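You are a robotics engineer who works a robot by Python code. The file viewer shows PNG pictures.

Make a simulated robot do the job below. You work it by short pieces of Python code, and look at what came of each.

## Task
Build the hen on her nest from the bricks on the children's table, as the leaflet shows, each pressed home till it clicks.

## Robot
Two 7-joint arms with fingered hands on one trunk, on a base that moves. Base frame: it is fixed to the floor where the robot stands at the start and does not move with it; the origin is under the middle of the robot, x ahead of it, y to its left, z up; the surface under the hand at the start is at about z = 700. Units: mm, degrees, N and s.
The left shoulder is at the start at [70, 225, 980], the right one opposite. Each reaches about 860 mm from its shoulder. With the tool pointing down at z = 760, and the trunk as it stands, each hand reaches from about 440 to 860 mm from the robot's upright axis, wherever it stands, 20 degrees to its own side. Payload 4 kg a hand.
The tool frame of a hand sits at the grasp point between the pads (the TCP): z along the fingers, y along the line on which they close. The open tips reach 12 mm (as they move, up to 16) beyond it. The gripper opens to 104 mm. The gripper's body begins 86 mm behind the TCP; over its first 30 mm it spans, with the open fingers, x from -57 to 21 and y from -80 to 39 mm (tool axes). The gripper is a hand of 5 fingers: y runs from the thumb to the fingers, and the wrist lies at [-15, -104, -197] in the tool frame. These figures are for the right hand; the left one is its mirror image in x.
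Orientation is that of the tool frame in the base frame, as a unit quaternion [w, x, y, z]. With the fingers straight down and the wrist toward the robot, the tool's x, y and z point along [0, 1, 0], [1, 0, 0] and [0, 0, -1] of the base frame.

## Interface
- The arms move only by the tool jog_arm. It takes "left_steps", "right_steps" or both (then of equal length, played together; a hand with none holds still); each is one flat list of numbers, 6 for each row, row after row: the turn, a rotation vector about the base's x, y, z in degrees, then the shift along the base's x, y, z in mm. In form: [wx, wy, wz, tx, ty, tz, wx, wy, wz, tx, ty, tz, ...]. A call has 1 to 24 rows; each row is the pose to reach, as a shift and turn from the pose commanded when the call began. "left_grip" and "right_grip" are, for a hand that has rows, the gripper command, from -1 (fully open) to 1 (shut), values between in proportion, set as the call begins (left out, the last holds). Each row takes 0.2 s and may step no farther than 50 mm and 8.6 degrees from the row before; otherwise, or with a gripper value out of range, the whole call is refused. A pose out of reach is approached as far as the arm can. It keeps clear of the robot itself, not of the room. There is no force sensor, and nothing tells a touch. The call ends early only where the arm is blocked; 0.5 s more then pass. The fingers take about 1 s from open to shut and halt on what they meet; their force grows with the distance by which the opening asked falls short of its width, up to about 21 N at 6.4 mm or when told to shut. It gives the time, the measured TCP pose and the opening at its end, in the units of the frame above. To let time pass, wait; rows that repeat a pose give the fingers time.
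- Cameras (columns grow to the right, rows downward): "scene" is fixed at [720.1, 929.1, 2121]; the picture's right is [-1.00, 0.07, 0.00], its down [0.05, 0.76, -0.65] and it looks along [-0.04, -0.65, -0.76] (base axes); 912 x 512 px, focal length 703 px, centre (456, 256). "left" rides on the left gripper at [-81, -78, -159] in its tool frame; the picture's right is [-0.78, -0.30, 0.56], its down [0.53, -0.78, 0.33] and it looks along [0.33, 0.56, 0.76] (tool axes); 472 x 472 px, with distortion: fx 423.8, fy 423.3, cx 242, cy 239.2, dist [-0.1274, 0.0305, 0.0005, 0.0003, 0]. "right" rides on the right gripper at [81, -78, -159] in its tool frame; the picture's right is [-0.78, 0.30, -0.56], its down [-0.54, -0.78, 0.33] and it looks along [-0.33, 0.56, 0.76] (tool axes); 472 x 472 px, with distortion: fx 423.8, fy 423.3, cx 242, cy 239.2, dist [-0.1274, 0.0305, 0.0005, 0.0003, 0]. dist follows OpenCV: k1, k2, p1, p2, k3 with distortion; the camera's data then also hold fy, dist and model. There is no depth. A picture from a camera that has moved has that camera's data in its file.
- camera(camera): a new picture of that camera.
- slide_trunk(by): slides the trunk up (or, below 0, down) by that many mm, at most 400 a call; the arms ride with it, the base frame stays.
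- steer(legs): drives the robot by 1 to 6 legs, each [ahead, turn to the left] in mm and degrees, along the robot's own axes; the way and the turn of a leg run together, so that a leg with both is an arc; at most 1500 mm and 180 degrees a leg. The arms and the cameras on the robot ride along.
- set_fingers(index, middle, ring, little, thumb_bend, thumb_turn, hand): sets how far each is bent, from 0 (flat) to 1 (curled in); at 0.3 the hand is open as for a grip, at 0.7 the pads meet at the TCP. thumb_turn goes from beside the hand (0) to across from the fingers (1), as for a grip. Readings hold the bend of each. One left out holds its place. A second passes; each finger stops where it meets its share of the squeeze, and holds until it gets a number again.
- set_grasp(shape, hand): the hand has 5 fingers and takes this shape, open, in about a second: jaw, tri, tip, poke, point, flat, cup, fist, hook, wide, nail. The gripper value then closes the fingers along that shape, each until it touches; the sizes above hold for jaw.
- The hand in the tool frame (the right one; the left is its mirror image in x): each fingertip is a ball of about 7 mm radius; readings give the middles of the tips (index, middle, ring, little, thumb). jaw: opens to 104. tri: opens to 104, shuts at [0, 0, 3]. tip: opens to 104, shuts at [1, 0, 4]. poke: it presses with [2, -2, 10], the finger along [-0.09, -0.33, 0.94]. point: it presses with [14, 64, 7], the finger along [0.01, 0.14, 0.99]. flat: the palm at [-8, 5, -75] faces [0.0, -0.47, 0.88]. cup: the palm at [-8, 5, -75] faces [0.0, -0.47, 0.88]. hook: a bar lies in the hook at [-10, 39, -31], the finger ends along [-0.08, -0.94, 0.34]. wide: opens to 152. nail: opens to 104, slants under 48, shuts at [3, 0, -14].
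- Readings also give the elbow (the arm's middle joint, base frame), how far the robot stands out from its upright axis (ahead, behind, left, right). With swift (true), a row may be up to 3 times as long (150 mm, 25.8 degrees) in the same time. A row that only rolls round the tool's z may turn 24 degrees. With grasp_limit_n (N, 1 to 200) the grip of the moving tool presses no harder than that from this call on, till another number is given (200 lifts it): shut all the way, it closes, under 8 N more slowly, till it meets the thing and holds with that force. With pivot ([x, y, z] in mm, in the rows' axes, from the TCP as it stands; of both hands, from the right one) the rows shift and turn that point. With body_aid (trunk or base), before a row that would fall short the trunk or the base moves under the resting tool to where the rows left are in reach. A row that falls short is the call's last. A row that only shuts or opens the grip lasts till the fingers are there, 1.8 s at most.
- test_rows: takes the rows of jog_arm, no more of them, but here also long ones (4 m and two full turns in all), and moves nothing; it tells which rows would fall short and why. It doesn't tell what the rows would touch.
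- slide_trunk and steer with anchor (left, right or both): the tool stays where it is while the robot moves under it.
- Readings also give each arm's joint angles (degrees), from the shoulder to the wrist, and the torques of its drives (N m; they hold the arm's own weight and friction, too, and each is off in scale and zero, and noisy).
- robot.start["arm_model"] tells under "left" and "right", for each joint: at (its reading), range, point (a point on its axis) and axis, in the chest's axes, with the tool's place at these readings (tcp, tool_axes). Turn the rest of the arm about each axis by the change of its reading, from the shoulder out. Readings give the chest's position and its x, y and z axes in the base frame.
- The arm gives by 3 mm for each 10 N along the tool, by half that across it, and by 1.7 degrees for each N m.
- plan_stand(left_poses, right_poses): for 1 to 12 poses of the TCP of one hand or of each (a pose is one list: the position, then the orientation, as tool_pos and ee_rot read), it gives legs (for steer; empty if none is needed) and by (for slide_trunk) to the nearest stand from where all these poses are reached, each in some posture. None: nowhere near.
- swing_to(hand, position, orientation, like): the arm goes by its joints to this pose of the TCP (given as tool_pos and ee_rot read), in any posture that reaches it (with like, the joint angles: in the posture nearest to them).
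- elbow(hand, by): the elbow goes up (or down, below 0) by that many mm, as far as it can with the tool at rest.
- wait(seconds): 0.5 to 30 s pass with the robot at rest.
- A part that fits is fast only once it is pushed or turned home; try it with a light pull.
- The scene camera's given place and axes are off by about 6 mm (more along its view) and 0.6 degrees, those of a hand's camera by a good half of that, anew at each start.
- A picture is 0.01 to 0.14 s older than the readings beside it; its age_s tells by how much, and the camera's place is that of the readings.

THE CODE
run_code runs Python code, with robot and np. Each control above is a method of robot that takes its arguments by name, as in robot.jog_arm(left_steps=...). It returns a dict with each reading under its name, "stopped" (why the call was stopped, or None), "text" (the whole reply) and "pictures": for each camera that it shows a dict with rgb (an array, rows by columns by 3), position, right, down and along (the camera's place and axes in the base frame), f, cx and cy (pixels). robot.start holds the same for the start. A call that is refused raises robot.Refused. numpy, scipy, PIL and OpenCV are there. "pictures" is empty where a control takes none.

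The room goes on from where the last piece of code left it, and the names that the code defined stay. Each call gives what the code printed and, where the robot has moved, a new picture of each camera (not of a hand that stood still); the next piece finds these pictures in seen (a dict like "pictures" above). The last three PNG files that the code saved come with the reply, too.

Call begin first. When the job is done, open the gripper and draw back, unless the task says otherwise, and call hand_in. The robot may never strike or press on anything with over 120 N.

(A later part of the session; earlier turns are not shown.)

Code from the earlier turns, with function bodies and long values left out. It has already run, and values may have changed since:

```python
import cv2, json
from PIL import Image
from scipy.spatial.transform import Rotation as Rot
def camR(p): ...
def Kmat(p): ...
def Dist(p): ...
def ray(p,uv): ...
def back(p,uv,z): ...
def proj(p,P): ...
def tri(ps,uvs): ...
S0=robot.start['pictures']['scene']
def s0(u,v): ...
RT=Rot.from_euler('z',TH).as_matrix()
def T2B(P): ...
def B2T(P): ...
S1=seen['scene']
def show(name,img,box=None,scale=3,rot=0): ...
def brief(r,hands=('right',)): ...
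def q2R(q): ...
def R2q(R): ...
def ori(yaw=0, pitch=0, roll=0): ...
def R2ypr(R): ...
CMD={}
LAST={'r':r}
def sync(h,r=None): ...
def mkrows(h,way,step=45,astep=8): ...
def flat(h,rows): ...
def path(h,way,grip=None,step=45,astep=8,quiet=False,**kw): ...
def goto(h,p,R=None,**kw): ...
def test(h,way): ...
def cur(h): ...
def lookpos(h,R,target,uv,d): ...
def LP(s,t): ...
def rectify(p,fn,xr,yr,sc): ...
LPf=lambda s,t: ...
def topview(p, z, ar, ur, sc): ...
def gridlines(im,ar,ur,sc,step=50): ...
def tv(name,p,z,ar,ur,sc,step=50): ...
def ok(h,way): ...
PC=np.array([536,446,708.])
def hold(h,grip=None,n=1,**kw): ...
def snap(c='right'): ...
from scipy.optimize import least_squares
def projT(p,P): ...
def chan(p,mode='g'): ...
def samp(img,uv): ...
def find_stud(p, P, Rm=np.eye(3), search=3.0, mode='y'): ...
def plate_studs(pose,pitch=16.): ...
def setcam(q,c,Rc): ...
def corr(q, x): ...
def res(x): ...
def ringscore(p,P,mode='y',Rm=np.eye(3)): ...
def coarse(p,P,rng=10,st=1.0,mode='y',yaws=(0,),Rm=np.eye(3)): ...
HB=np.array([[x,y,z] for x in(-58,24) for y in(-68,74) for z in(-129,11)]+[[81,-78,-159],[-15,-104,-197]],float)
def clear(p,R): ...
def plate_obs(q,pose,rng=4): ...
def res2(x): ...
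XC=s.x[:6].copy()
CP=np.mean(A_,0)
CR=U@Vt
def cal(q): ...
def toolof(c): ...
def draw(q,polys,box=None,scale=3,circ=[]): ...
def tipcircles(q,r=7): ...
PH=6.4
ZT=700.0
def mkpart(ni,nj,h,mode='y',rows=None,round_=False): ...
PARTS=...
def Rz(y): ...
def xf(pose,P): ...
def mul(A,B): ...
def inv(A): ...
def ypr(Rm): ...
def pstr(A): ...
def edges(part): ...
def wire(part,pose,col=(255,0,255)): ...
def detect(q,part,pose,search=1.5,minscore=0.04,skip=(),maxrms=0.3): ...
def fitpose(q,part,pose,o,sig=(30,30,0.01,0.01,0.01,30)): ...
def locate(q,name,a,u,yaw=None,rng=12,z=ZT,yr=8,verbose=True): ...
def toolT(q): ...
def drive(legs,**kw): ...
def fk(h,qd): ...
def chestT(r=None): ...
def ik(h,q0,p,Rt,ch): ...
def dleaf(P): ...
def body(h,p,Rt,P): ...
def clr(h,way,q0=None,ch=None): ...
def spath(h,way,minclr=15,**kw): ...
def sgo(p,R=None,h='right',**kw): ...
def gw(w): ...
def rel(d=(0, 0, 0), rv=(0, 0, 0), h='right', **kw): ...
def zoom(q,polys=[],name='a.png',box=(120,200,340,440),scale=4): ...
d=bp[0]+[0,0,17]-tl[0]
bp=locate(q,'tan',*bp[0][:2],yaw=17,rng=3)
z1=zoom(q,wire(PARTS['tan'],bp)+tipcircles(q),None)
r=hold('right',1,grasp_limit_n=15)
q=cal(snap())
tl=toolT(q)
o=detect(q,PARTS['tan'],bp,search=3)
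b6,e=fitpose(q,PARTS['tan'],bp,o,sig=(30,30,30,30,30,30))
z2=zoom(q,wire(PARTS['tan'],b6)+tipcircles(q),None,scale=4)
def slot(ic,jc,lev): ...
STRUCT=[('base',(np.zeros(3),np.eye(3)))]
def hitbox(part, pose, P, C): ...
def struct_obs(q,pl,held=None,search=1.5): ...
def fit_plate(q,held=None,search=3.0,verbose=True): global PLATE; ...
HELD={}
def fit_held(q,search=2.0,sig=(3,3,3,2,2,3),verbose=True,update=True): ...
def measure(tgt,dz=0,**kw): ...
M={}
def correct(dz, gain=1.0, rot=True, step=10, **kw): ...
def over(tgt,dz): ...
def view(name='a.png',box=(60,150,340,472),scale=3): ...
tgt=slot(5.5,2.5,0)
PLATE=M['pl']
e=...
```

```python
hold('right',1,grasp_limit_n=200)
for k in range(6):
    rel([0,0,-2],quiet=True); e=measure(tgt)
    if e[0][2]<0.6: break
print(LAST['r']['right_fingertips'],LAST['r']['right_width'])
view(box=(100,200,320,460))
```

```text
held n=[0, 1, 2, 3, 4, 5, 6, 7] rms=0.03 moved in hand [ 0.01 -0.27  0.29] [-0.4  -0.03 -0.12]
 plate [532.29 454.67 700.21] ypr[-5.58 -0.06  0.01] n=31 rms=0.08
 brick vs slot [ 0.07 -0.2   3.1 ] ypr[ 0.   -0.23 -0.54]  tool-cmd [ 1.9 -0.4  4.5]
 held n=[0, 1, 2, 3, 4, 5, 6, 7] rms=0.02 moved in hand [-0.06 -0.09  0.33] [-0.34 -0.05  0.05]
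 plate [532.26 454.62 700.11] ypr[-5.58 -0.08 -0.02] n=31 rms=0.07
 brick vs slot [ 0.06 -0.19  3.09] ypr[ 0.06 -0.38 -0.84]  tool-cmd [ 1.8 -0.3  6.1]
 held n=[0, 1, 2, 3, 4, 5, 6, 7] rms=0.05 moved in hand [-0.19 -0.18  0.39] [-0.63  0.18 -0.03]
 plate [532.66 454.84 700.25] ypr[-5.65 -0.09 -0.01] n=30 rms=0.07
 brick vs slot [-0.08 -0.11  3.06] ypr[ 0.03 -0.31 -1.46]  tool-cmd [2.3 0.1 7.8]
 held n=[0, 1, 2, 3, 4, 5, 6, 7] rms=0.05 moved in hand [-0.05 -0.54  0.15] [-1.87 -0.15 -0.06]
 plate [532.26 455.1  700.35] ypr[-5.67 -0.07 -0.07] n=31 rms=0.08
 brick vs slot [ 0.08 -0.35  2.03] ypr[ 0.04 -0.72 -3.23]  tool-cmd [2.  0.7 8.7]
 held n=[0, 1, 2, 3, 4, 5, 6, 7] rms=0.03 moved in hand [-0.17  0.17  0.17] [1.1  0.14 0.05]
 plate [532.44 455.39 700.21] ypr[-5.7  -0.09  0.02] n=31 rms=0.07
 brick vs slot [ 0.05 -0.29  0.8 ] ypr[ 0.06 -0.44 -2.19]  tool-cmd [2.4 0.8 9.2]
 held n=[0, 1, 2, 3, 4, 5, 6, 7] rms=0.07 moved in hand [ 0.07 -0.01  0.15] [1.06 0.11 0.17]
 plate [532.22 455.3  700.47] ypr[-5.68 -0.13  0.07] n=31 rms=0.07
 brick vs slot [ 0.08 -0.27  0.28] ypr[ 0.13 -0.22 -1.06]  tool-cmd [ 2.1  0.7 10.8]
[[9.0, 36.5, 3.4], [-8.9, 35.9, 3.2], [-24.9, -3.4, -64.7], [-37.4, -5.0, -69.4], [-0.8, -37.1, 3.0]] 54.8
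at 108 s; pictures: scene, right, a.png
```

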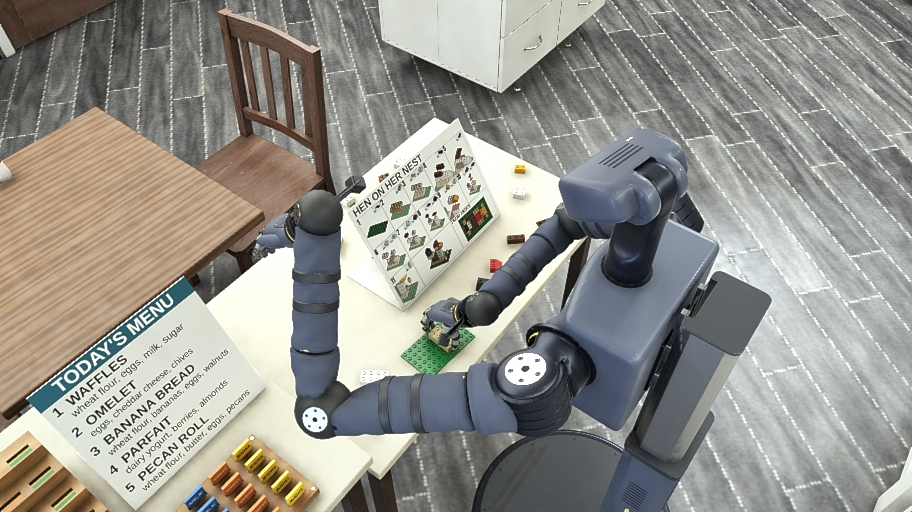

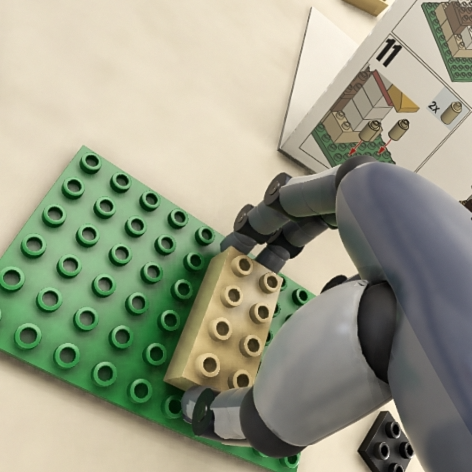

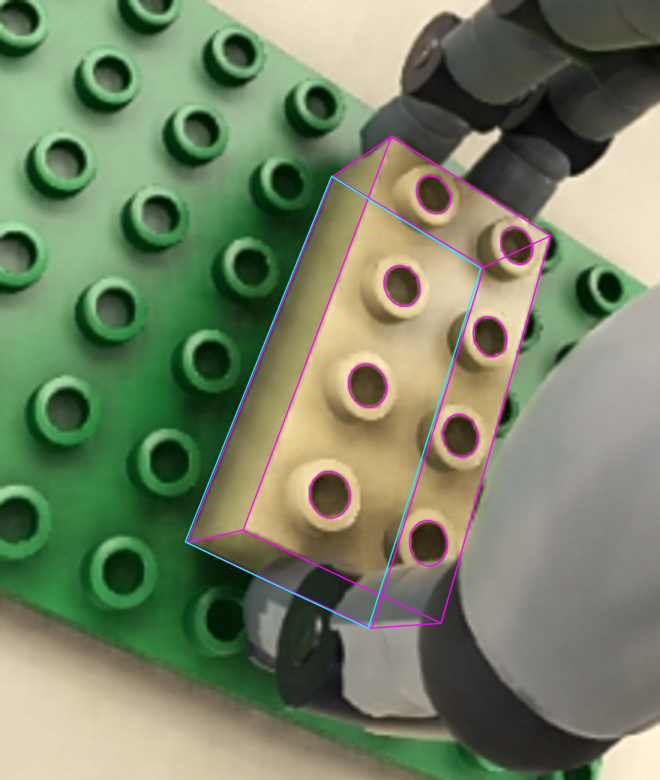

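```python
for k in range(2):
    rel([0,0,-2],quiet=True); e=measure(tgt)
off=toolT(M['q'])[0]-cur('right')
rel([0,0,off[2]+0.5],step=5,quiet=True); e=measure(tgt)
hold('right',gw(80))
def check(q,name,tgt,verbose=True):
    pl=fit_plate(q,(PARTS[name],mul(PLATE,tgt)),verbose=verbose); T=mul(pl,tgt); part=PARTS[name]
    o=detect(q,part,T,search=3.5); ps,e=fitpose(q,part,T,o,sig=(3,3,3,3,3,3))
    o=detect(q,part,ps,search=1); ps,e=fitpose(q,part,T,o,sig=(3,3,3,3,3,3))
    ps2,e2=fitpose(q,part,T,o,sig=(0.08,0.08,5,3,3,0.2))
    print(f' {name} n={len(o)} rms={e:.2f} free',pstr(mul(inv(T),ps)),f'| on studs rms={e2:.2f}',pstr(mul(inv(T),ps2)))
    M.update(q=q,pl=pl,T=T,hp=ps); return mul(inv(T),ps2)
check(cal(snap()),'tan',tgt)
rel([0,0,30],step=10,quiet=True)
check(cal(snap()),'tan',tgt); view()
```

```text
held n=[0, 1, 2, 3, 4, 5, 6, 7] rms=0.04 moved in hand [0.01 0.28 0.22] [ 0.69  0.09 -0.01]
 plate [532.18 454.94 699.94] ypr[-5.67 -0.14 -0.  ] n=31 rms=0.09
 brick vs slot [ 0.03 -0.15  0.06] ypr[ 0.15 -0.05 -0.26]  tool-cmd [ 2.   0.2 11.8]
 held n=[0, 1, 2, 3, 4, 5, 6, 7] rms=0.07 moved in hand [-0.22 -0.23  0.02] [-0.09 -0.09 -0.03]
 plate [532.38 454.9  700.13] ypr[-5.62 -0.11 -0.06] n=31 rms=0.09
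 brick vs slot [ 0.1  -0.28 -0.07] ypr[ 0.08 -0.02 -0.34]  tool-cmd [ 2.6  0.3 13.9]
 held n=[0, 1, 2, 3, 4, 5, 6, 7] rms=0.05 moved in hand [ 0.73  0.9  -1.55] [ 0.42 -0.3  -0.1 ]
 plate [531.82 455.43 699.95] ypr[-5.58 -0.12  0.03] n=31 rms=0.08
 brick vs slot [ 0.02 -0.18  0.  ] ypr[ 0.08 -0.01 -0.2 ]  tool-cmd [1.3 0.1 0.9]
 plate [532.55 455.32 699.88] ypr[-5.63 -0.13 -0.07] n=31 rms=0.07
 tan n=8 rms=0.05 free [-0.12  0.04  0.27] ypr[ 0.11  0.02 -0.05] | on studs rms=0.05 [-0.03 -0.01  0.16] ypr[ 0.13 -0.06 -0.05]
 plate [531.92 454.98 700.08] ypr[-5.66 -0.02 -0.22] n=33 rms=0.07
 tan n=8 rms=0.03 free [-0.26  0.14  0.54] ypr[ 0.05  0.1  -0.08] | on studs rms=0.04 [-0.04 -0.01  0.23] ypr[ 0.11 -0.14 -0.11]
at 112 s; pictures: scene, right, a.png
```

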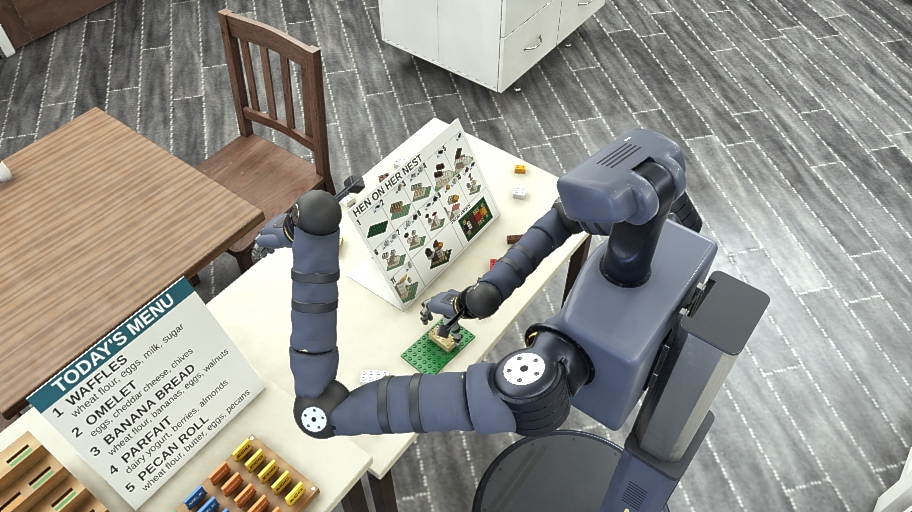

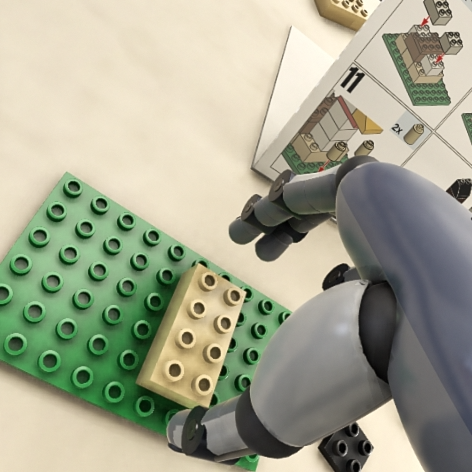

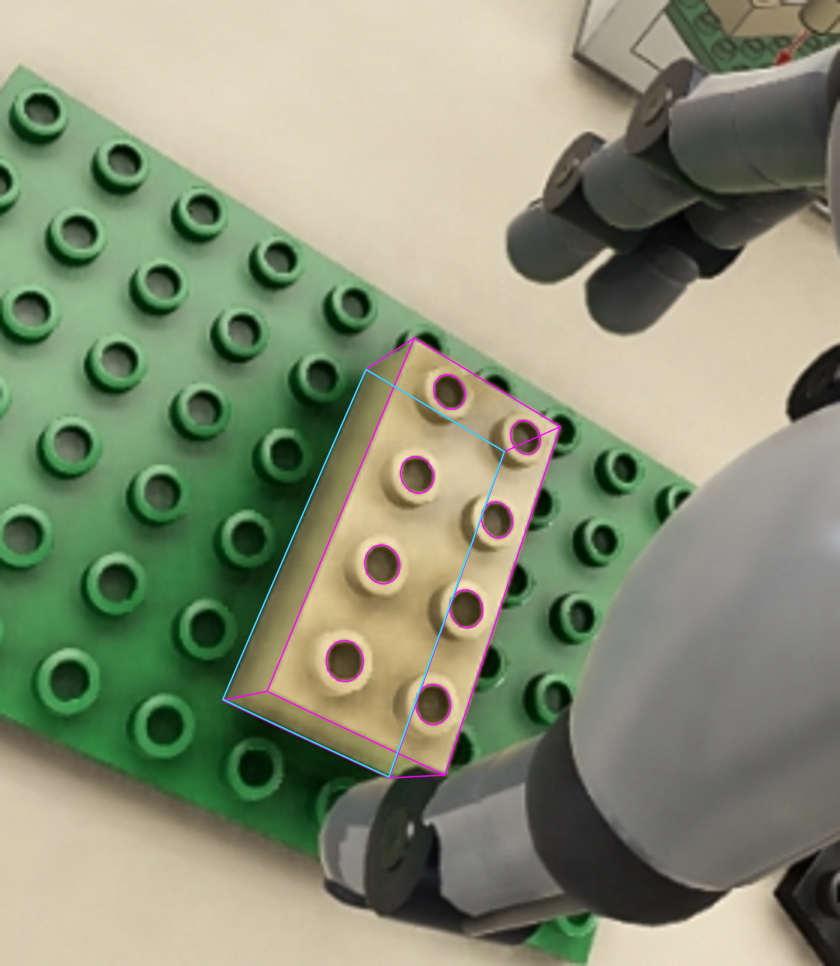

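```python
STRUCT.append(('tan',tgt))
PLATE=(np.array([532.2,455.0,ZT]),Rz(-5.65))
spath('right',[([530,400,850],ori(0)),([520,130,900],ori(10))],step=35)
r=robot.set_grasp(shape='tri',hand='left'); LAST['r']=r
HBL=HB*[-1,1,1]
viewsL=[(0,0,0,(350,230),280),(-20,-10,0,(350,200),280),(-45,-10,0,(350,230),270),(-75,0,0,(360,230),280),(-40,-20,-25,(350,200),330),(-50,20,-20,(340,300),320),(-60,10,25,(360,230),310),(-20,25,20,(340,330),330),(0,-20,0,(350,230),290)]
WL=[]
for y,pi,ro,uv,d in viewsL:
    R=ori(y,pi,ro); p=lookpos('left',R,PC,uv,d); WL.append((p,R)); print(p,(p+B2T(HBL@R.T))[:,2].min().round())
way=[([520,620,950],ori(0))]+WL
print(ok('left',way),clr('left',way))
```

```text
clr (96.1, 0, 0, 16)
t=115.6 stop=None base=[373.0, 281.2, -41.0] chestz=1179.5
 right: T[520.2 127.4 899.4] ypr=[ 9.7 -0.   0. ] w=81.1 q=[54.9, 88.7, -73.1, 132.4, 49.8, -48.6, 47.5]
[478.81 492.84 791.83] 781.0
[501.83 519.31 795.79] 772.0
[542.75 507.22 791.1 ] 767.0
[572.1  512.12 793.95] 783.0
[550.62 561.81 821.57] 764.0
[527.37 539.08 807.02] 755.0
[488.83 521.45 816.55] 785.0
[445.17 422.78 818.98] 773.0
[509.36 491.62 816.13] 780.0
True (99.5, 3, 30, 63)
at 117 s; pictures: scene, right
```

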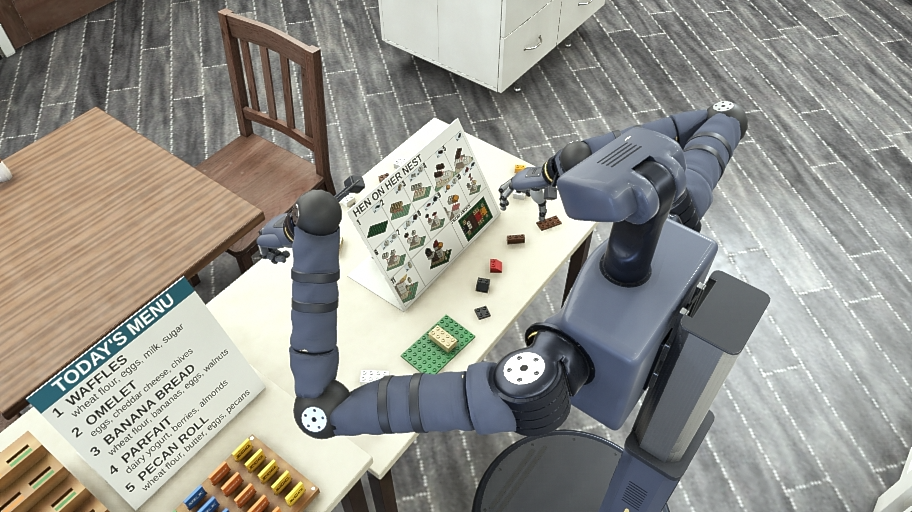

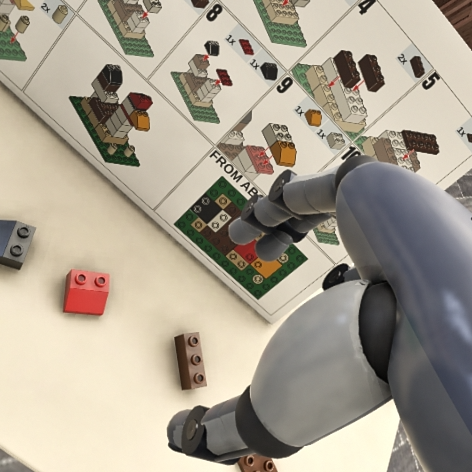

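```python
path('left',[([520,620,950],ori(0))],step=35,grip=0)
CVL=[]
for w in WL:
    path('left',[w],step=30,quiet=True); CVL.append(snap('left'))
brief(LAST['r'],('left',))
PL0=[532.2,455.0,710.9,-5.65]
def obsL(q,rng):
    b=coarse(q,plate_studs(PL0),rng=rng,mode='g'); pl=(PLATE[0]+b[1],PLATE[1])
    mdl,o=struct_obs(q,pl,None,2.0); return mdl,o,b[1]
def calibL(X0,rng):
    OL=[obsL(corr(q,X0),rng) for q in CVL]; print([(len(o[1]),o[2][:2]) for o in OL])
    def f(x):
        out=[]
        for n,(q,(mdl,o,_)) in enumerate(zip(CVL,OL)):
            d=x[6+6*n:12+6*n]; c=corr(corr(q,d),x[:6])
            if o: out+=list(((projT(c,xf(PLATE,mdl['studs'][[k for k,_ in o]]))-np.array([u for _,u in o]))/0.2).ravel())
            out+=list(d[:3]/0.8)+list(d[3:]/0.15)
        return np.r_[out,x[:3]/5,x[3:6]/0.4]
    s=least_squares(f,np.r_[X0,np.zeros(6*len(CVL))],loss='soft_l1'); print(s.x[:6],np.sqrt(np.mean(s.fun**2))*0.2,s.x[6:].reshape(-1,6).std(0)); return s
sl=calibL(np.zeros(6),7); sl=calibL(sl.x[:6],3)
XL=sl.x[:6].copy()
A_=[];B_=[]
for n,q in enumerate(CVL):
    c=corr(corr(q,sl.x[6+6*n:12+6*n]),XL); A_.append(q['tool'][1].T@(c['position']-q['tool'][0])); B_.append(q['tool'][1].T@camR(c))
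U,_,Vt=np.linalg.svd(np.mean(B_,0))
CAL={'right':(XC,CP,CR),'left':(XL,np.mean(A_,0),U@Vt)}; print(CAL['left'][1],np.std(A_,0))
def cal(q):
    X_,P_,R_=CAL[q.get('hand','right')]; c=corr(q,X_)
    if 'tool' in q:
        p2=q['tool'][0]+q['tool'][1]@P_; R2=q['tool'][1]@R_
        U,_,Vt=np.linalg.svd(camR(c)+R2); c=setcam(q,(c['position']+p2)/2,U@Vt)
    return c
def toolof(c):
    X_,P_,R_=CAL[c.get('hand','right')]; Rt=camR(c)@R_.T; return B2T(c['position']-Rt@P_),Rt
```

```text
t=118.8 stop=None base=[373.0, 281.2, -41.0] chestz=1178.5
 left: T[520.6 620.2 948.4] ypr=[-0.2  0.2  0.3] w=51.0 q=[51.8, 51.9, -57.3, 142.1, 39.1, -99.7, 72.6]
t=132.9 stop=None base=[373.0, 281.2, -41.0] chestz=1179.2
 left: T[510.1 490.1 817. ] ypr=[ -0.2 -20.2   0.1] w=51.0 q=[14.3, -1.7, -31.6, 114.8, -3.1, -113.6, 30.9]
[(53, array([ 0., -2.])), (53, array([ 0., -1.])), (57, array([-1.,  1.])), (53, array([0., 0.])), (55, array([0., 0.])), (51, array([-1.,  1.])), (52, array([0., 0.])), (42, array([-2., -2.])), (51, array([1., 0.]))]
[-1.42  0.96  0.52  0.13  0.17 -0.07] 0.0843624426534159 [0.83 0.71 0.61 0.05 0.09 0.07]
[(53, array([ 0., -2.])), (53, array([1., 0.])), (57, array([0., 1.])), (53, array([0., 0.])), (55, array([1., 0.])), (51, array([0., 1.])), (52, array([1., 0.])), (41, array([-2., -2.])), (51, array([1., 0.]))]
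[-1.42  0.96  0.52  0.13  0.17 -0.07] 0.08447064253927035 [0.84 0.71 0.61 0.05 0.09 0.07]
[ -78.97  -77.5  -158.99] [0.63 0.63 0.3 ]
at 133 s; pictures: scene, left
```

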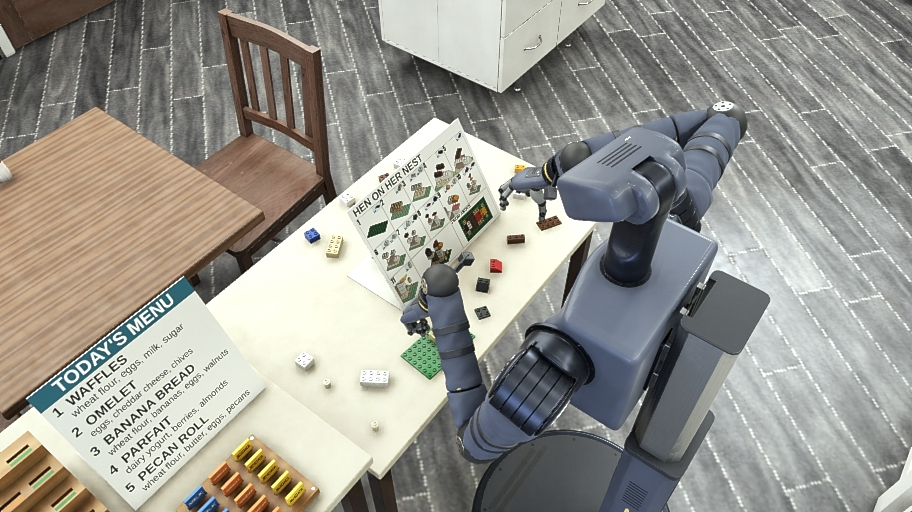

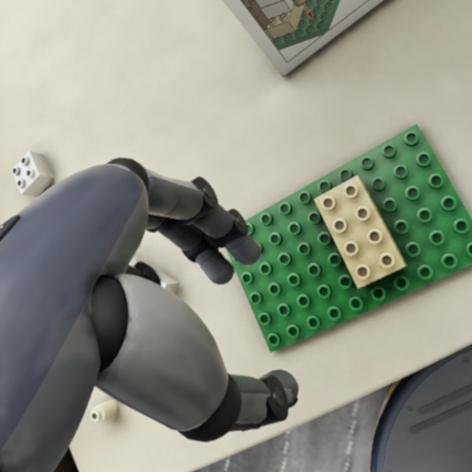

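```python
spath('left',[([500,560,900],ori(0)),([480,740,920],ori(0))],step=35)
print(LAST['r']['left_elbow'][2],LAST['r']['right_elbow'][2])
drive([[95,0],[0,-38]]); brief(LAST['r'],('left','right'))
way=[([700,540,900],ori(-40)),([860,500,860],ori(-50))]
print(ok('left',way),clr('left',way))
way=way+[([946,370,770],ori(-60)),([946,370,717],ori(-60))]
print(ok('left',way),clr('left',way))
```

```text
left hand would fall short: row 2 (row 2: joint 4 at its end (1 is at the shoulder); short by 125.0 mm and 0.0 degrees; the last pose is in reach with the trunk moved by 50.0 mm; with body_aid the robot looks for a place from which the rows are in reach)
left fingertips at the last pose, as now bent (base frame): [[865.0, 222.0, 915.0], [877.0, 235.0, 915.0], [857.0, 273.0, 975.0], [863.0, 282.0, 982.0], [820.0, 272.0, 917.0]]
Traceback (most recent call last):
  File "code34", line 2, in <module>
    spath('left',[([500,560,900],ori(0)),([480,740,920],ori(0))],step=35)
    ~~~~~^^^^^^^^^^^^^^^^^^^^^^^^^^^^^^^^^^^^^^^^^^^^^^^^^^^^^^^^^^^^^^^^
  File "code24", line 21, in spath
    if not ok(h,way): raise RuntimeError('not in reach')
                      ^^^^^^^^^^^^^^^^^^^^^^^^^^^^^^^^^^
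RuntimeError: not in reach
at 133 s; pictures: scene
```

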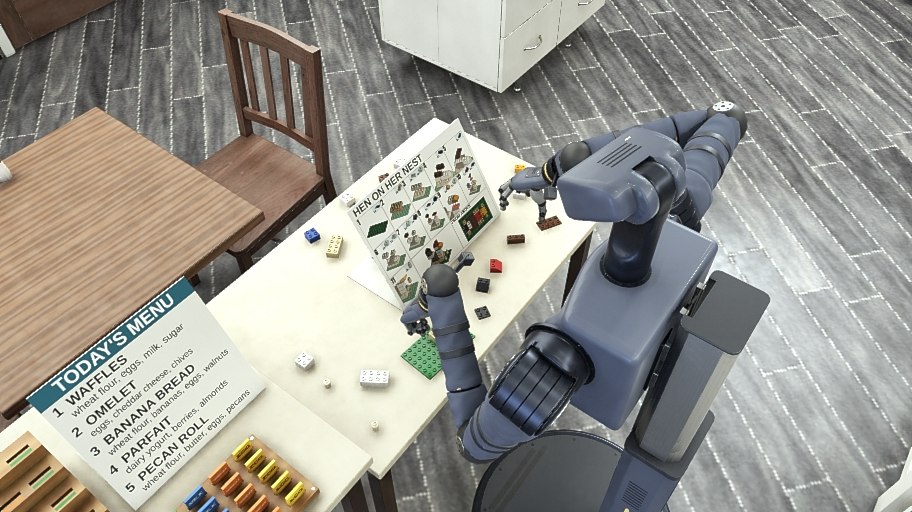

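```python
spath('left',[([530,560,880],ori(0)),([550,740,890],ori(-10))],step=35)
print(LAST['r']['left_elbow'][2],LAST['r']['right_elbow'][2])
drive([[95,0],[0,-35]]); brief(LAST['r'],('left','right'))
way=[([740,540,890],ori(-45)),([860,500,860],ori(-50))]
print(ok('left',way),clr('left',way))
way=way+[([946,370,770],ori(-60)),([946,370,717],ori(-60))]
print(ok('left',way),clr('left',way))
```

```text
clr (145.4, 7, 0, 12)
t=135.2 stop=None base=[373.0, 281.2, -41.0] chestz=1178.4
 left: T[551.8 739.3 887.9] ypr=[-9.9  0.   0.4] w=51.0 q=[3.2, 41.9, -0.1, 129.9, 38.7, -86.3, 17.8]
935.6 1166.1
stop None base T [195.32 456.66] hd -35.8
t=142.9 stop=None base=[445.1, 220.4, -76.3] chestz=1178.9
 left: T[731.2 425.3 887.4] ypr=[-45.1  -0.1   0.3] w=51.9 q=[3.3, 41.8, -0.3, 129.9, 38.4, -86.4, 17.9]
 right: T[351.9 -54.2 900. ] ypr=[-25.5   0.1  -0. ] w=81.1 q=[55.0, 88.6, -72.9, 132.5, 49.9, -48.9, 47.6]
True (-11.7, 6, 0, 11)
True (-23.3, 15, 16, 22)
at 143 s; pictures: scene, right, left
```

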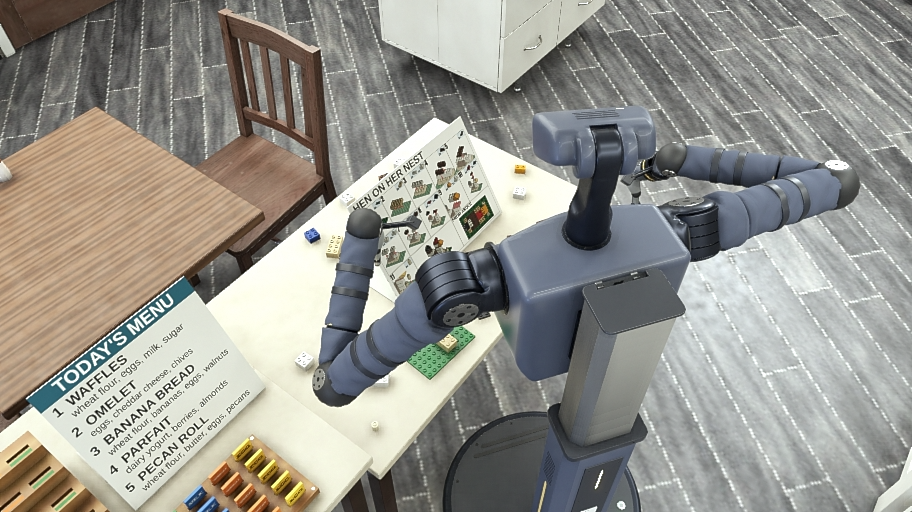

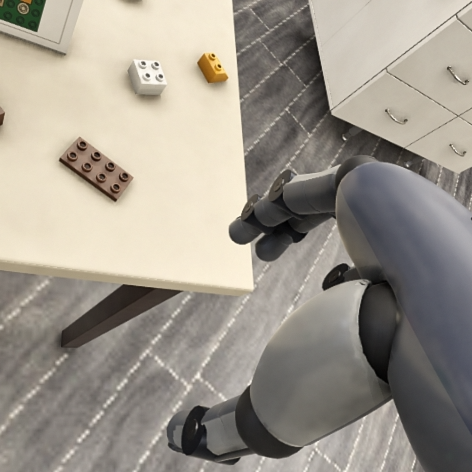

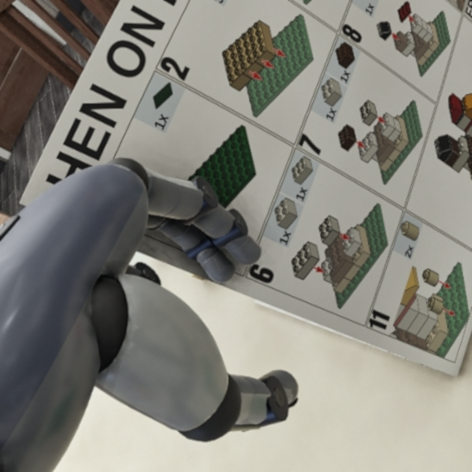

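```python
Sb=seen['scene']
path('left',[([700,435,895],None),([680,560,895],None)],step=15)
Sa=snap('scene')
box=(335,105,510,320)
ims=[np.array(Image.fromarray(x['rgb']).crop(box).resize((525,645),Image.BICUBIC)) for x in (S0,Sb,Sa)]
Image.fromarray(np.hstack(ims)).save('a.png')
def shiftof(A,B,c,w=9,s_=6):
    g=lambda x:cv2.resize(cv2.cvtColor(x,cv2.COLOR_RGB2GRAY),None,fx=4,fy=4,interpolation=cv2.INTER_CUBIC)
    t=g(A[c[1]-w:c[1]+w,c[0]-w:c[0]+w]); i=g(B[c[1]-w-s_:c[1]+w+s_,c[0]-w-s_:c[0]+w+s_])
    m=cv2.matchTemplate(i,t,cv2.TM_CCOEFF_NORMED); _,v,_,l=cv2.minMaxLoc(m); return (l[0]/4-s_,l[1]/4-s_,round(v,2))
for c in [(445,140),(410,162),(385,195),(405,292),(478,215),(440,255)]: print(c,shiftof(S1['rgb'],Sb['rgb'],c),shiftof(S0['rgb'],Sa['rgb'],c))
```

```text
t=145.8 stop=None base=[445.1, 220.4, -76.3] chestz=1178.9
 left: T[678.8 561.3 895.8] ypr=[-45.1   0.    0.3] w=52.0 q=[-32.6, 38.3, 39.2, 141.5, 55.6, -80.6, 2.0]
(445, 140) (1.75, -2.0, 0.48) (1.75, -2.0, 0.95)
(410, 162) (1.25, -2.75, 0.95) (1.25, -2.75, 0.95)
(385, 195) (0.5, -3.5, 0.91) (0.5, -3.5, 0.91)
(405, 292) (-0.75, -3.5, 0.8) (-0.75, -3.25, 0.93)
(478, 215) (1.0, -1.75, 0.94) (1.0, -1.75, 0.94)
(440, 255) (0.0, -2.75, 0.75) (0.0, -2.5, 0.85)
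at 146 s; pictures: scene, left, a.png
```

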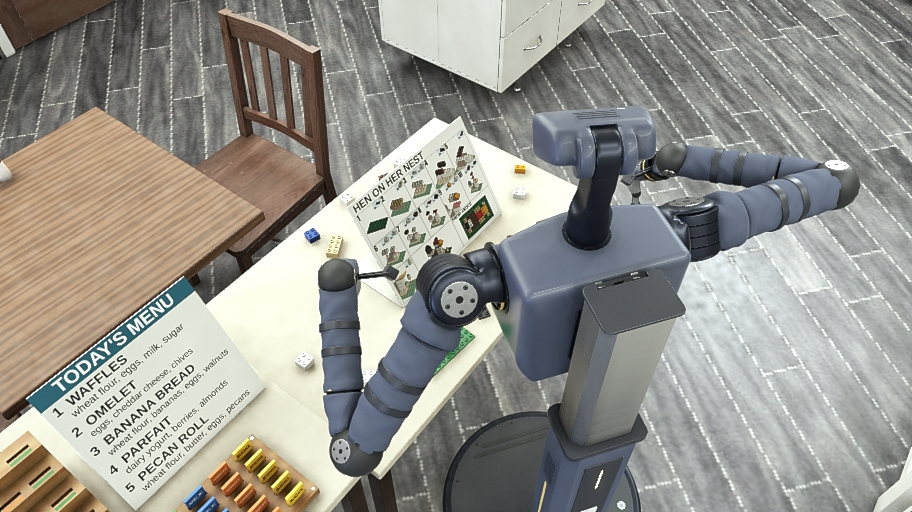

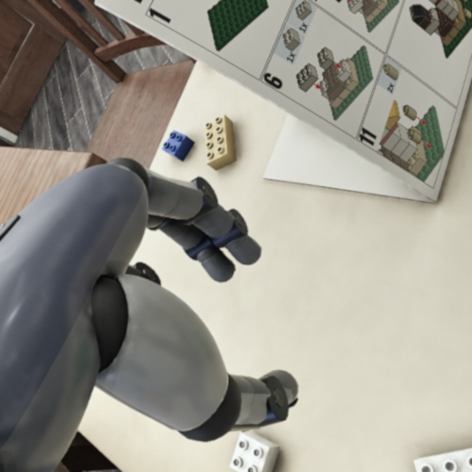

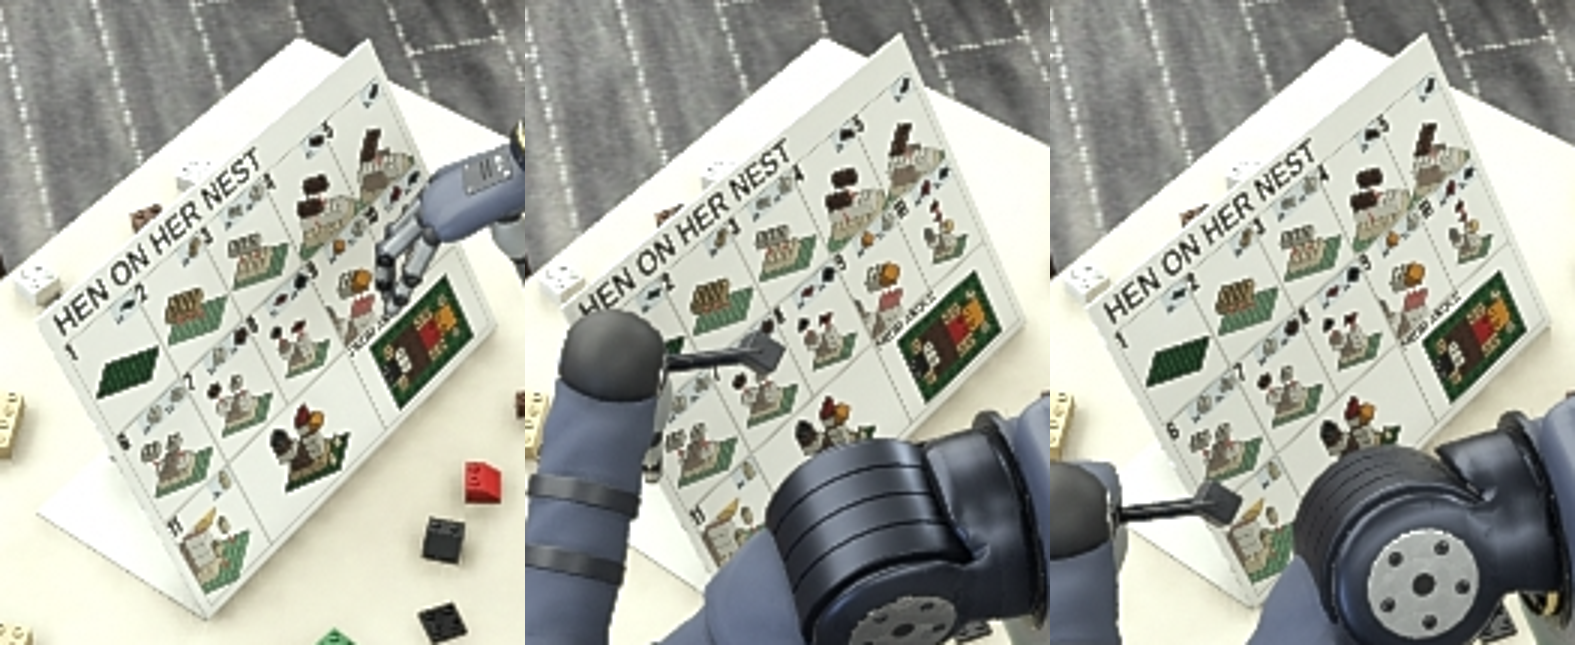

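```python
d1=B2T(back(S0,(405-0.75,292-3.3),730)[0]-back(S0,(405,292),730)[0]); d2=B2T(back(S0,(478+1,215-1.75),750)[0]-back(S0,(478,215),750)[0]); print(d1,d2)
LO=np.array([657.4,5,702.])+[d2[0]-1.5,d2[1],0]; BLn=np.array([661,425,702.])+[d1[0]+0.5,d1[1],0]; LE1=(BLn-LO)/np.linalg.norm(BLn-LO); LE2=0.5*np.array([LE1[1],-LE1[0],0])+[0,0,0.866]; print(LO,BLn)
def baseT(r=None):
    b=(r or LAST['r'])['robot x, y, heading']; return B2T([b[0],b[1],0]),b[2]+40.5
def drive_clr(legs):
    r=LAST['r']; c0,h0=baseT(); C=[];rr=[]
    for h in ('left','right'):
        t,R_,P,Ax=fk(h,r[h+'_joint angles']); c,r_=body(h,B2T(r[h+'_tool_pos']),RT.T@q2R(r[h+'_ee_rot']),xf(chestT(),P)); C.append(c); rr.append(r_)
    C=(np.vstack(C)-c0)@Rz(h0); rr=np.concatenate(rr); c=c0.copy(); hd=h0; best=999; low=9999; cnt=9999; legd=999
    for dist,turn in legs:
        n=int(max(abs(dist)/15,abs(turn)/1.5,1))
        for k in range(n):
            hd+=turn/n/2; c=c+Rz(hd)@[dist/n,0,0]; hd+=turn/n/2
            X=C@Rz(hd).T+c; best=min(best,(dleaf(X)-rr).min())
            on=(X[:,0]>400)&(X[:,0]<1110)&(X[:,1]>-260)&(X[:,1]<780)
            if on.any(): low=min(low,(X[on,2]-rr[on]).min())
            on=(X[:,0]>380)&(X[:,1]>=740)
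            if on.any(): cnt=min(cnt,(X[on,2]-rr[on]).min())
            legd=min(legd,min(np.hypot(c[0]-a,c[1]-u) for a,u in((480,-190),(480,745),(1030,-190),(480,830)))-270-30)
    return dict(leaf=round(best),lowest_over_table=round(low),over_counter=round(cnt),legs=round(legd),end=(round(c[0]),round(c[1]),round(hd,1)))
def sdrive(legs,minz=780,**kw):
    c=drive_clr(legs); print(c)
    if c['leaf']<35 or c['lowest_over_table']<minz or c['legs']<15 or c['over_counter']<830: raise RuntimeError('drive unsafe')
    return drive(legs,**kw)
q=cal(snap('left')); X=B2T(back(q,(217,139),723.7)[0]); print(X); bp=locate(q,'tan',X[0],X[1],rng=10); Y=ypr(bp[1])[0]
Y=(Y+90)%180-90; print(Y)
for way in ([([800,600,860],ori(-45)),([950,560,830],ori(Y)),([bp[0][0],bp[0][1]+50,780],ori(Y)),([bp[0][0],bp[0][1],760],ori(Y)),([bp[0][0],bp[0][1],717],ori(Y))],):
    for k in range(1,len(way)+1): print(k,clr('left',way[:k]))
    print(ok('left',way))
```

```text
[ 8.14 -6.99  0.  ] [ 1.64 -7.    0.  ]
[657.54  -2.   702.  ] [669.64 418.01 702.  ]
[932.35 376.32 723.7 ]
tan [941.63 372.45 700.  ] ypr[119.53   0.     0.  ] n=8/8 rms=0.06 sc=0.35
-60.46831580809348
1 (97.9, 7, 1, 6)
2 (97.9, 7, 1, 13)
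3 (11.7, 15, 18, 19)
4 (-12.0, 15, 20, 22)
5 (-12.0, 15, 20, 24)
True
at 146 s; pictures: scene
```

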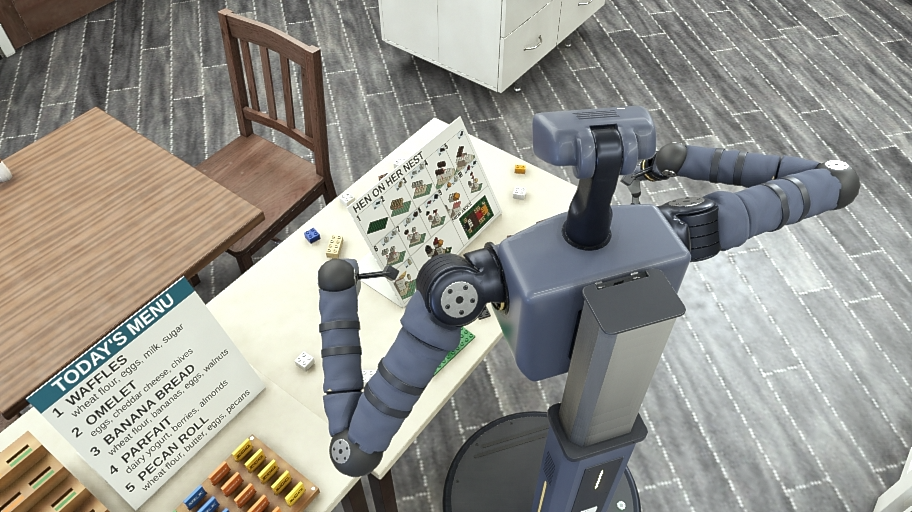

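```python
a0,u0=bp[0][:2]
for ro in (-12,-16):
    Rg=ori(Y,0,ro)
    way=[([800,600,860],ori(-45)),([955,560,820],Rg),([a0+5,u0+90,765],Rg),([a0,u0,750],Rg),([a0,u0,716],Rg)]
    print(ro,[clr('left',way[:k]) for k in range(2,len(way)+1)],ok('left',way))
```

```text
-12 [(97.9, 7, 1, 13), (78.3, 15, 17, 18), (16.8, 15, 21, 22), (16.8, 15, 21, 24)] True
-16 [(97.9, 7, 1, 13), (88.6, 15, 17, 18), (26.5, 15, 21, 22), (26.5, 15, 21, 24)] True
at 146 s; pictures: scene
```

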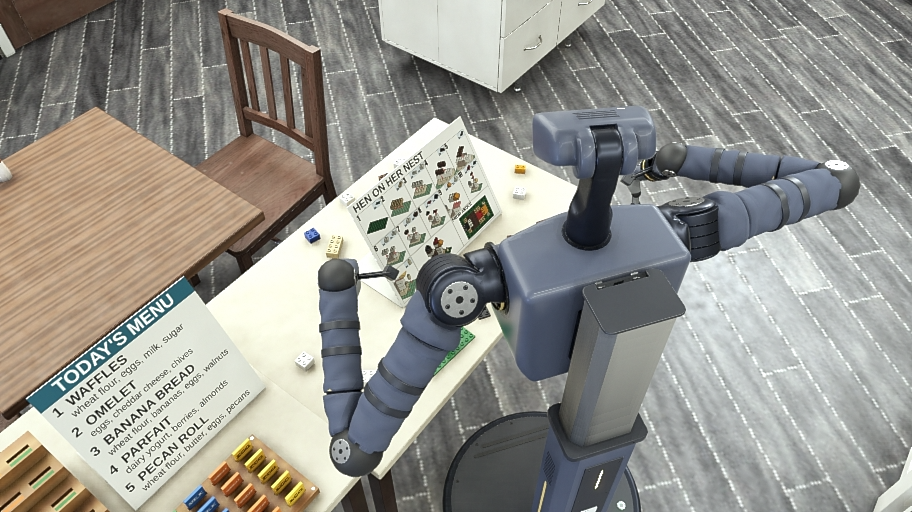

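```python
Rg=ori(Y,0,-16)
spath('left',[([800,590,860],ori(-45))],step=25,grip=gw(84)); print(B2T(LAST['r']['left_elbow']))
spath('left',[([950,530,810],Rg),([a0+5,u0+70,765],Rg)],step=20); print(B2T(LAST['r']['left_elbow']))
q=cal(snap('left')); bp=locate(q,'tan',a0,u0,yaw=Y,rng=6)
```

```text
clr (94.7, 7, 1, 6)
t=147.5 stop=None base=[445.1, 220.4, -76.2] chestz=1178.9
 left: T[798.5 590.8 859.3] ypr=[-45.1  -0.1   0.2] w=83.7 q=[-21.2, 47.0, 31.7, 114.9, 60.5, -71.9, -10.2]
[480.62 831.84 968.4 ]
clr (71.3, 15, 10, 11)
t=150.6 stop=None base=[445.1, 220.4, -76.2] chestz=1178.9
 left: T[948.2 443.  764.3] ypr=[-60.4  -0.2 -16.3] w=83.7 q=[41.9, 35.7, -9.0, 40.0, 70.6, -71.5, -48.6]
[656.05 633.05 990.3 ]
tan [941.88 372.84 700.  ] ypr[-60.38   0.     0.  ] n=8/8 rms=0.04 sc=0.51
at 151 s; pictures: scene, left
```

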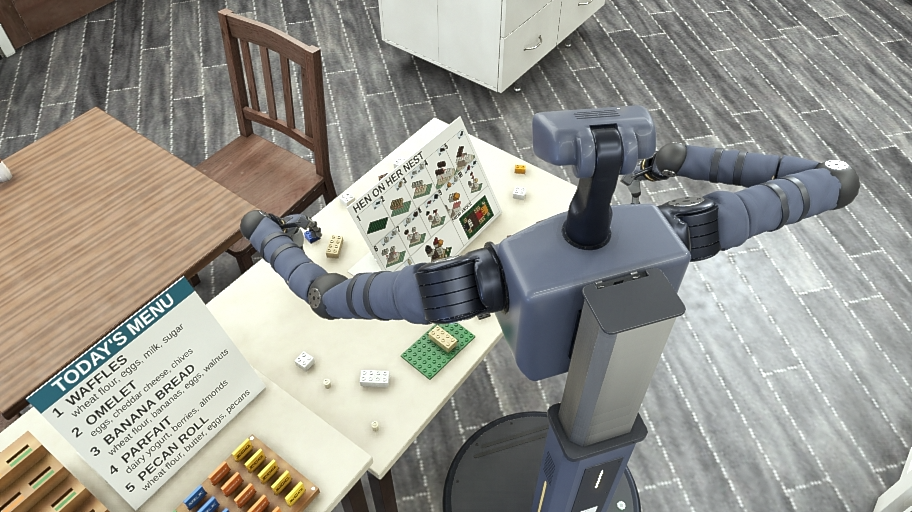

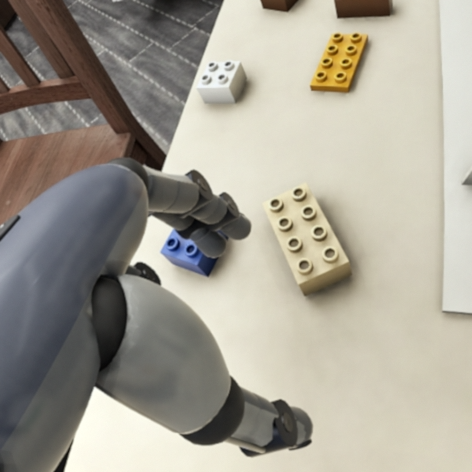

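```python
def trunk(by,anchor=None):
    r=robot.slide_trunk(by=by,anchor=anchor) if anchor else robot.slide_trunk(by=by); LAST['r']=r; sync('left',r); sync('right',r)
    if r['stopped']: print(r['stopped'])
    return r
trunk(-80,'left'); brief(LAST['r'],('left','right'))
def descend(h,name,bp,R,zt,zh=748,off=(0,0),minclr=15):
    # hover, re-measure, come down to grasp height zt; off = TCP offset in the brick's frame
    y=ypr(bp[1])[0]; o=bp[1]@[off[0],off[1],0]
    spath(h,[(np.r_[(bp[0]+o)[:2],zh],R)],step=12,minclr=minclr,quiet=True)
    q=cal(snap(h)); b2=locate(q,name,*bp[0][:2],yaw=y,rng=5,yr=4)
    if np.linalg.norm(b2[0]-bp[0])>4.5: raise RuntimeError('brick not where expected')
    d=np.r_[(b2[0]+o)[:2],zt]-toolT(q)[0]
    path(h,[(cur(h)+[d[0],d[1],0],None),(cur(h)+d+[0,0,4],None)],step=8,quiet=True)
    q=cal(snap(h)); b2=locate(q,name,*b2[0][:2],yaw=ypr(b2[1])[0],rng=2,yr=2)
    d=np.r_[(b2[0]+o)[:2],zt]-toolT(q)[0]; print(' last correction',d)
    rel(d,h=h,step=4,quiet=True)
    q=cal(snap(h)); b2=locate(q,name,*b2[0][:2],yaw=ypr(b2[1])[0],rng=2,yr=2); print(' tool-brick',b2[1].T@(toolT(q)[0]-b2[0]))
    HELD.update(name=name,pose=mul(inv(toolT(q)),b2),skip=(),hand=h); M.update(q=q,hp=b2,T=b2)
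    return b2
def close(h,lim=12,**kw):
    r=hold(h,1,grasp_limit_n=lim); q=cal(snap(h)); hp=fit_held(q,search=3,**kw); M.update(q=q,hp=hp,T=hp)
    print(' width',r[h+'_width'],'brick',pstr(hp),'tips',np.array(r[h+'_fingertips'])[[0,1,4]].tolist())
bp=descend('left','tan',bp,Rg,716); brief(LAST['r'],('left',))
close('left')
```

```text
t=152.3 stop=None base=[445.1, 220.4, -76.2] chestz=1100.4
 left: T[948.1 443.2 765.7] ypr=[-60.4  -0.1 -16.3] w=83.7 q=[42.0, 40.3, -8.8, 53.4, 70.9, -78.7, -37.3]
 right: T[350.7 -53.8 820.4] ypr=[-25.5   0.1  -0. ] w=81.1 q=[60.0, 88.6, -78.2, 132.5, 49.6, -48.8, 47.9]
tan [941.42 372.06 700.  ] ypr[-60.44   0.     0.  ] n=8/8 rms=0.04 sc=0.60
tan [941.86 372.3  700.  ] ypr[-60.43   0.    -0.  ] n=8/8 rms=0.07 sc=0.57
 last correction [ 0.88 -0.01 -4.91]
tan [942.95 371.09 700.  ] ypr[-60.39   0.     0.  ] n=8/8 rms=0.06 sc=0.59
 tool-brick [-0.25  0.41 14.98]
t=156.5 stop=None base=[445.1, 220.4, -76.2] chestz=1100.4
 left: T[943.5 371.5 715.4] ypr=[-60.4  -0.3 -15.9] w=83.7 q=[45.1, 31.6, -12.7, 45.5, 66.1, -70.9, -38.6]
 held n=[0, 1, 2, 3, 4, 5, 6, 7] rms=0.04 moved in hand [-0.82  2.18  0.27] [ 0.82 -0.63 -0.64]
 width 57.4 brick [942.31 373.23 700.5 ] ypr[-61.03   0.4    0.97] tips [[-8.5, 35.4, 3.7], [9.1, 35.2, 4.3], [0.1, -38.9, 2.9]]
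at 158 s; pictures: scene, right, left
```

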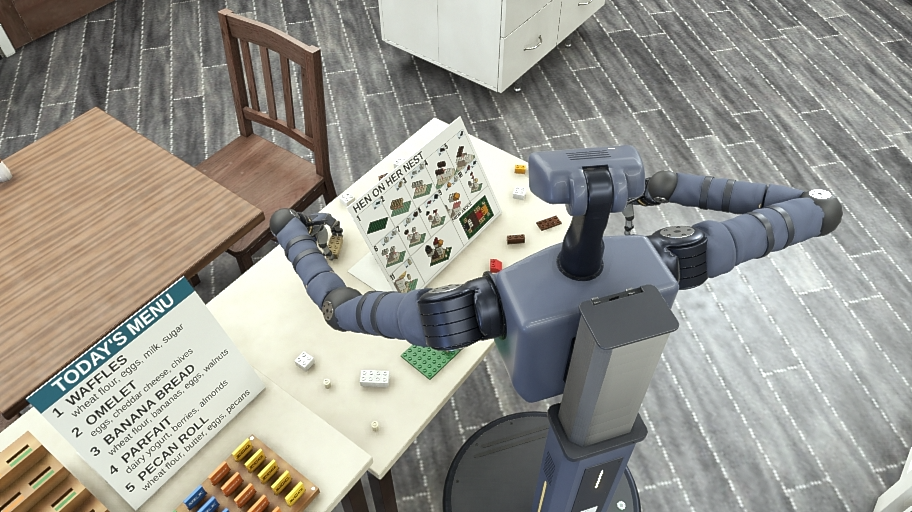

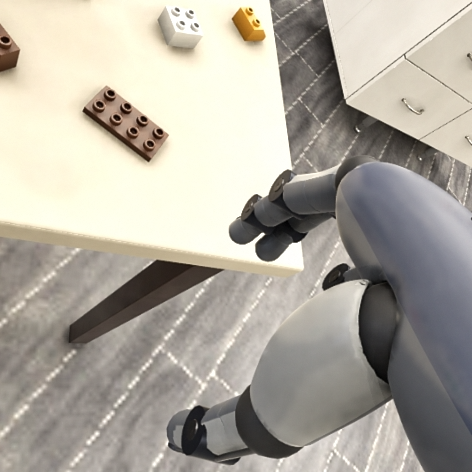

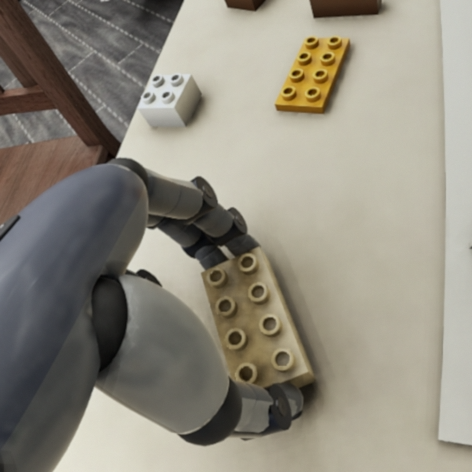

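```python
def toolfor(pose):
    nt=mul(pose,inv(HELD['pose'])); return (nt[0],RT@nt[1])
def setdown(h,a,u,yaw,wopen,lift=45,minclr=15):
    T=(np.array([a,u,ZT]),Rz(yaw))
    spath(h,[toolfor((T[0]+[0,0,35],T[1]))],step=25,quiet=True,minclr=minclr)
    spath(h,[toolfor((T[0]+[0,0,8],T[1]))],step=10,quiet=True,minclr=minclr)
    q=cal(snap(h)); hp=fit_held(q); print(' before',pstr(hp))
    rv=np.degrees(Rot.from_matrix(Rz(ypr(hp[1])[0])@hp[1].T).as_rotvec())
    rel([0,0,ZT-hp[0][2]-0.3],rv,h=h,step=3,quiet=True)
    hold(h,gw(wopen))
    rel([0,0,lift],h=h,step=12,quiet=True)
    q=cal(snap(h)); return locate(q,HELD['name'],hp[0][0],hp[0][1],yaw=ypr(hp[1])[0],rng=5)
spath('left',[([943,385,745],None),([948,470,765],None),([900,560,790],None)],step=15)
spath('left',[toolfor((np.array([730,560,770.]),Rz(-10)))],step=25)
bp2=setdown('left',715,545,5,84); brief(LAST['r'],('left',)); print(B2T(LAST['r']['left_elbow']))
```

```text
clr (34.3, 15, 1, 11)
t=162.3 stop=None base=[445.1, 220.4, -76.3] chestz=1100.4
 left: T[900.7 558.3 787.5] ypr=[-60.5  -0.1 -15.7] w=57.1 q=[19.6, 52.6, 6.8, 71.4, 81.2, -83.8, -36.4]
clr (126.0, 0, 6, 7)
STOPPED stopped in row 7 (left hand): the arm was blocked; the commanded pose is now the measured one err 43.92971538298483
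time: 164.0
left_tool_pos: [952.0, -79.8, 787.7]
left_ee_rot: [0.036, 0.963, 0.23, -0.135]
left_width: 57.0
left_shape: tri
left_bend: [0.49, 0.49, 1.0, 1.0, 0.47, 1.0]
left_fingertips: [[-8.5, 35.4, 3.7], [9.1, 35.2, 4.3], [24.8, -5.2, -65.8], [36.8, -6.6, -71.0], [0.1, -38.9, 2.9]]
left_joint angles: [-21.6, 39.7, 33.0, 121.2, 54.8, -72.5, 17.3]
left_joint torques: [3.3, 8.13, 5.96, 4.04, 0.17, 0.83, 0.05]
left_elbow: [874.0, 327.2, 864.3]
right_tool_pos: [230.5, -271.1, 819.3]
right_ee_rot: [0.001, 0.978, 0.208, 0.0]
right_width: 81.1
right_shape: tri
right_bend: [0.39, 0.39, 0.95, 0.96, 0.
t=164.0 stop=stopped in row 7 (left hand): the arm was blocked; the commanded pose is now the measured one base=[445.1, 220.3, -76.3] chestz=1100.9
 left: T[775.7 557.6 787.7] ypr=[-22.6   0.4 -16.1] w=57.0 q=[-21.6, 39.7, 33.0, 121.2, 54.8, -72.5, 17.3]
Traceback (most recent call last):
  File "code41", line 15, in <module>
    spath('left',[toolfor((np.array([730,560,770.]),Rz(-10)))],step=25)
    ~~~~~^^^^^^^^^^^^^^^^^^^^^^^^^^^^^^^^^^^^^^^^^^^^^^^^^^^^^^^^^^^^^^
  File "code24", line 25, in spath
    return path(h,way,**kw)
  File "code6", line 32, in path
    print('STOPPED',r['stopped'],'err',err); print(r['text'][:600]); sync(h,r); brief(r,(h,)); raise RuntimeError('stopped')
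                                                                                               ^^^^^^^^^^^^^^^^^^^^^^^^^^^^^
RuntimeError: stopped
at 164 s; pictures: scene, left
```

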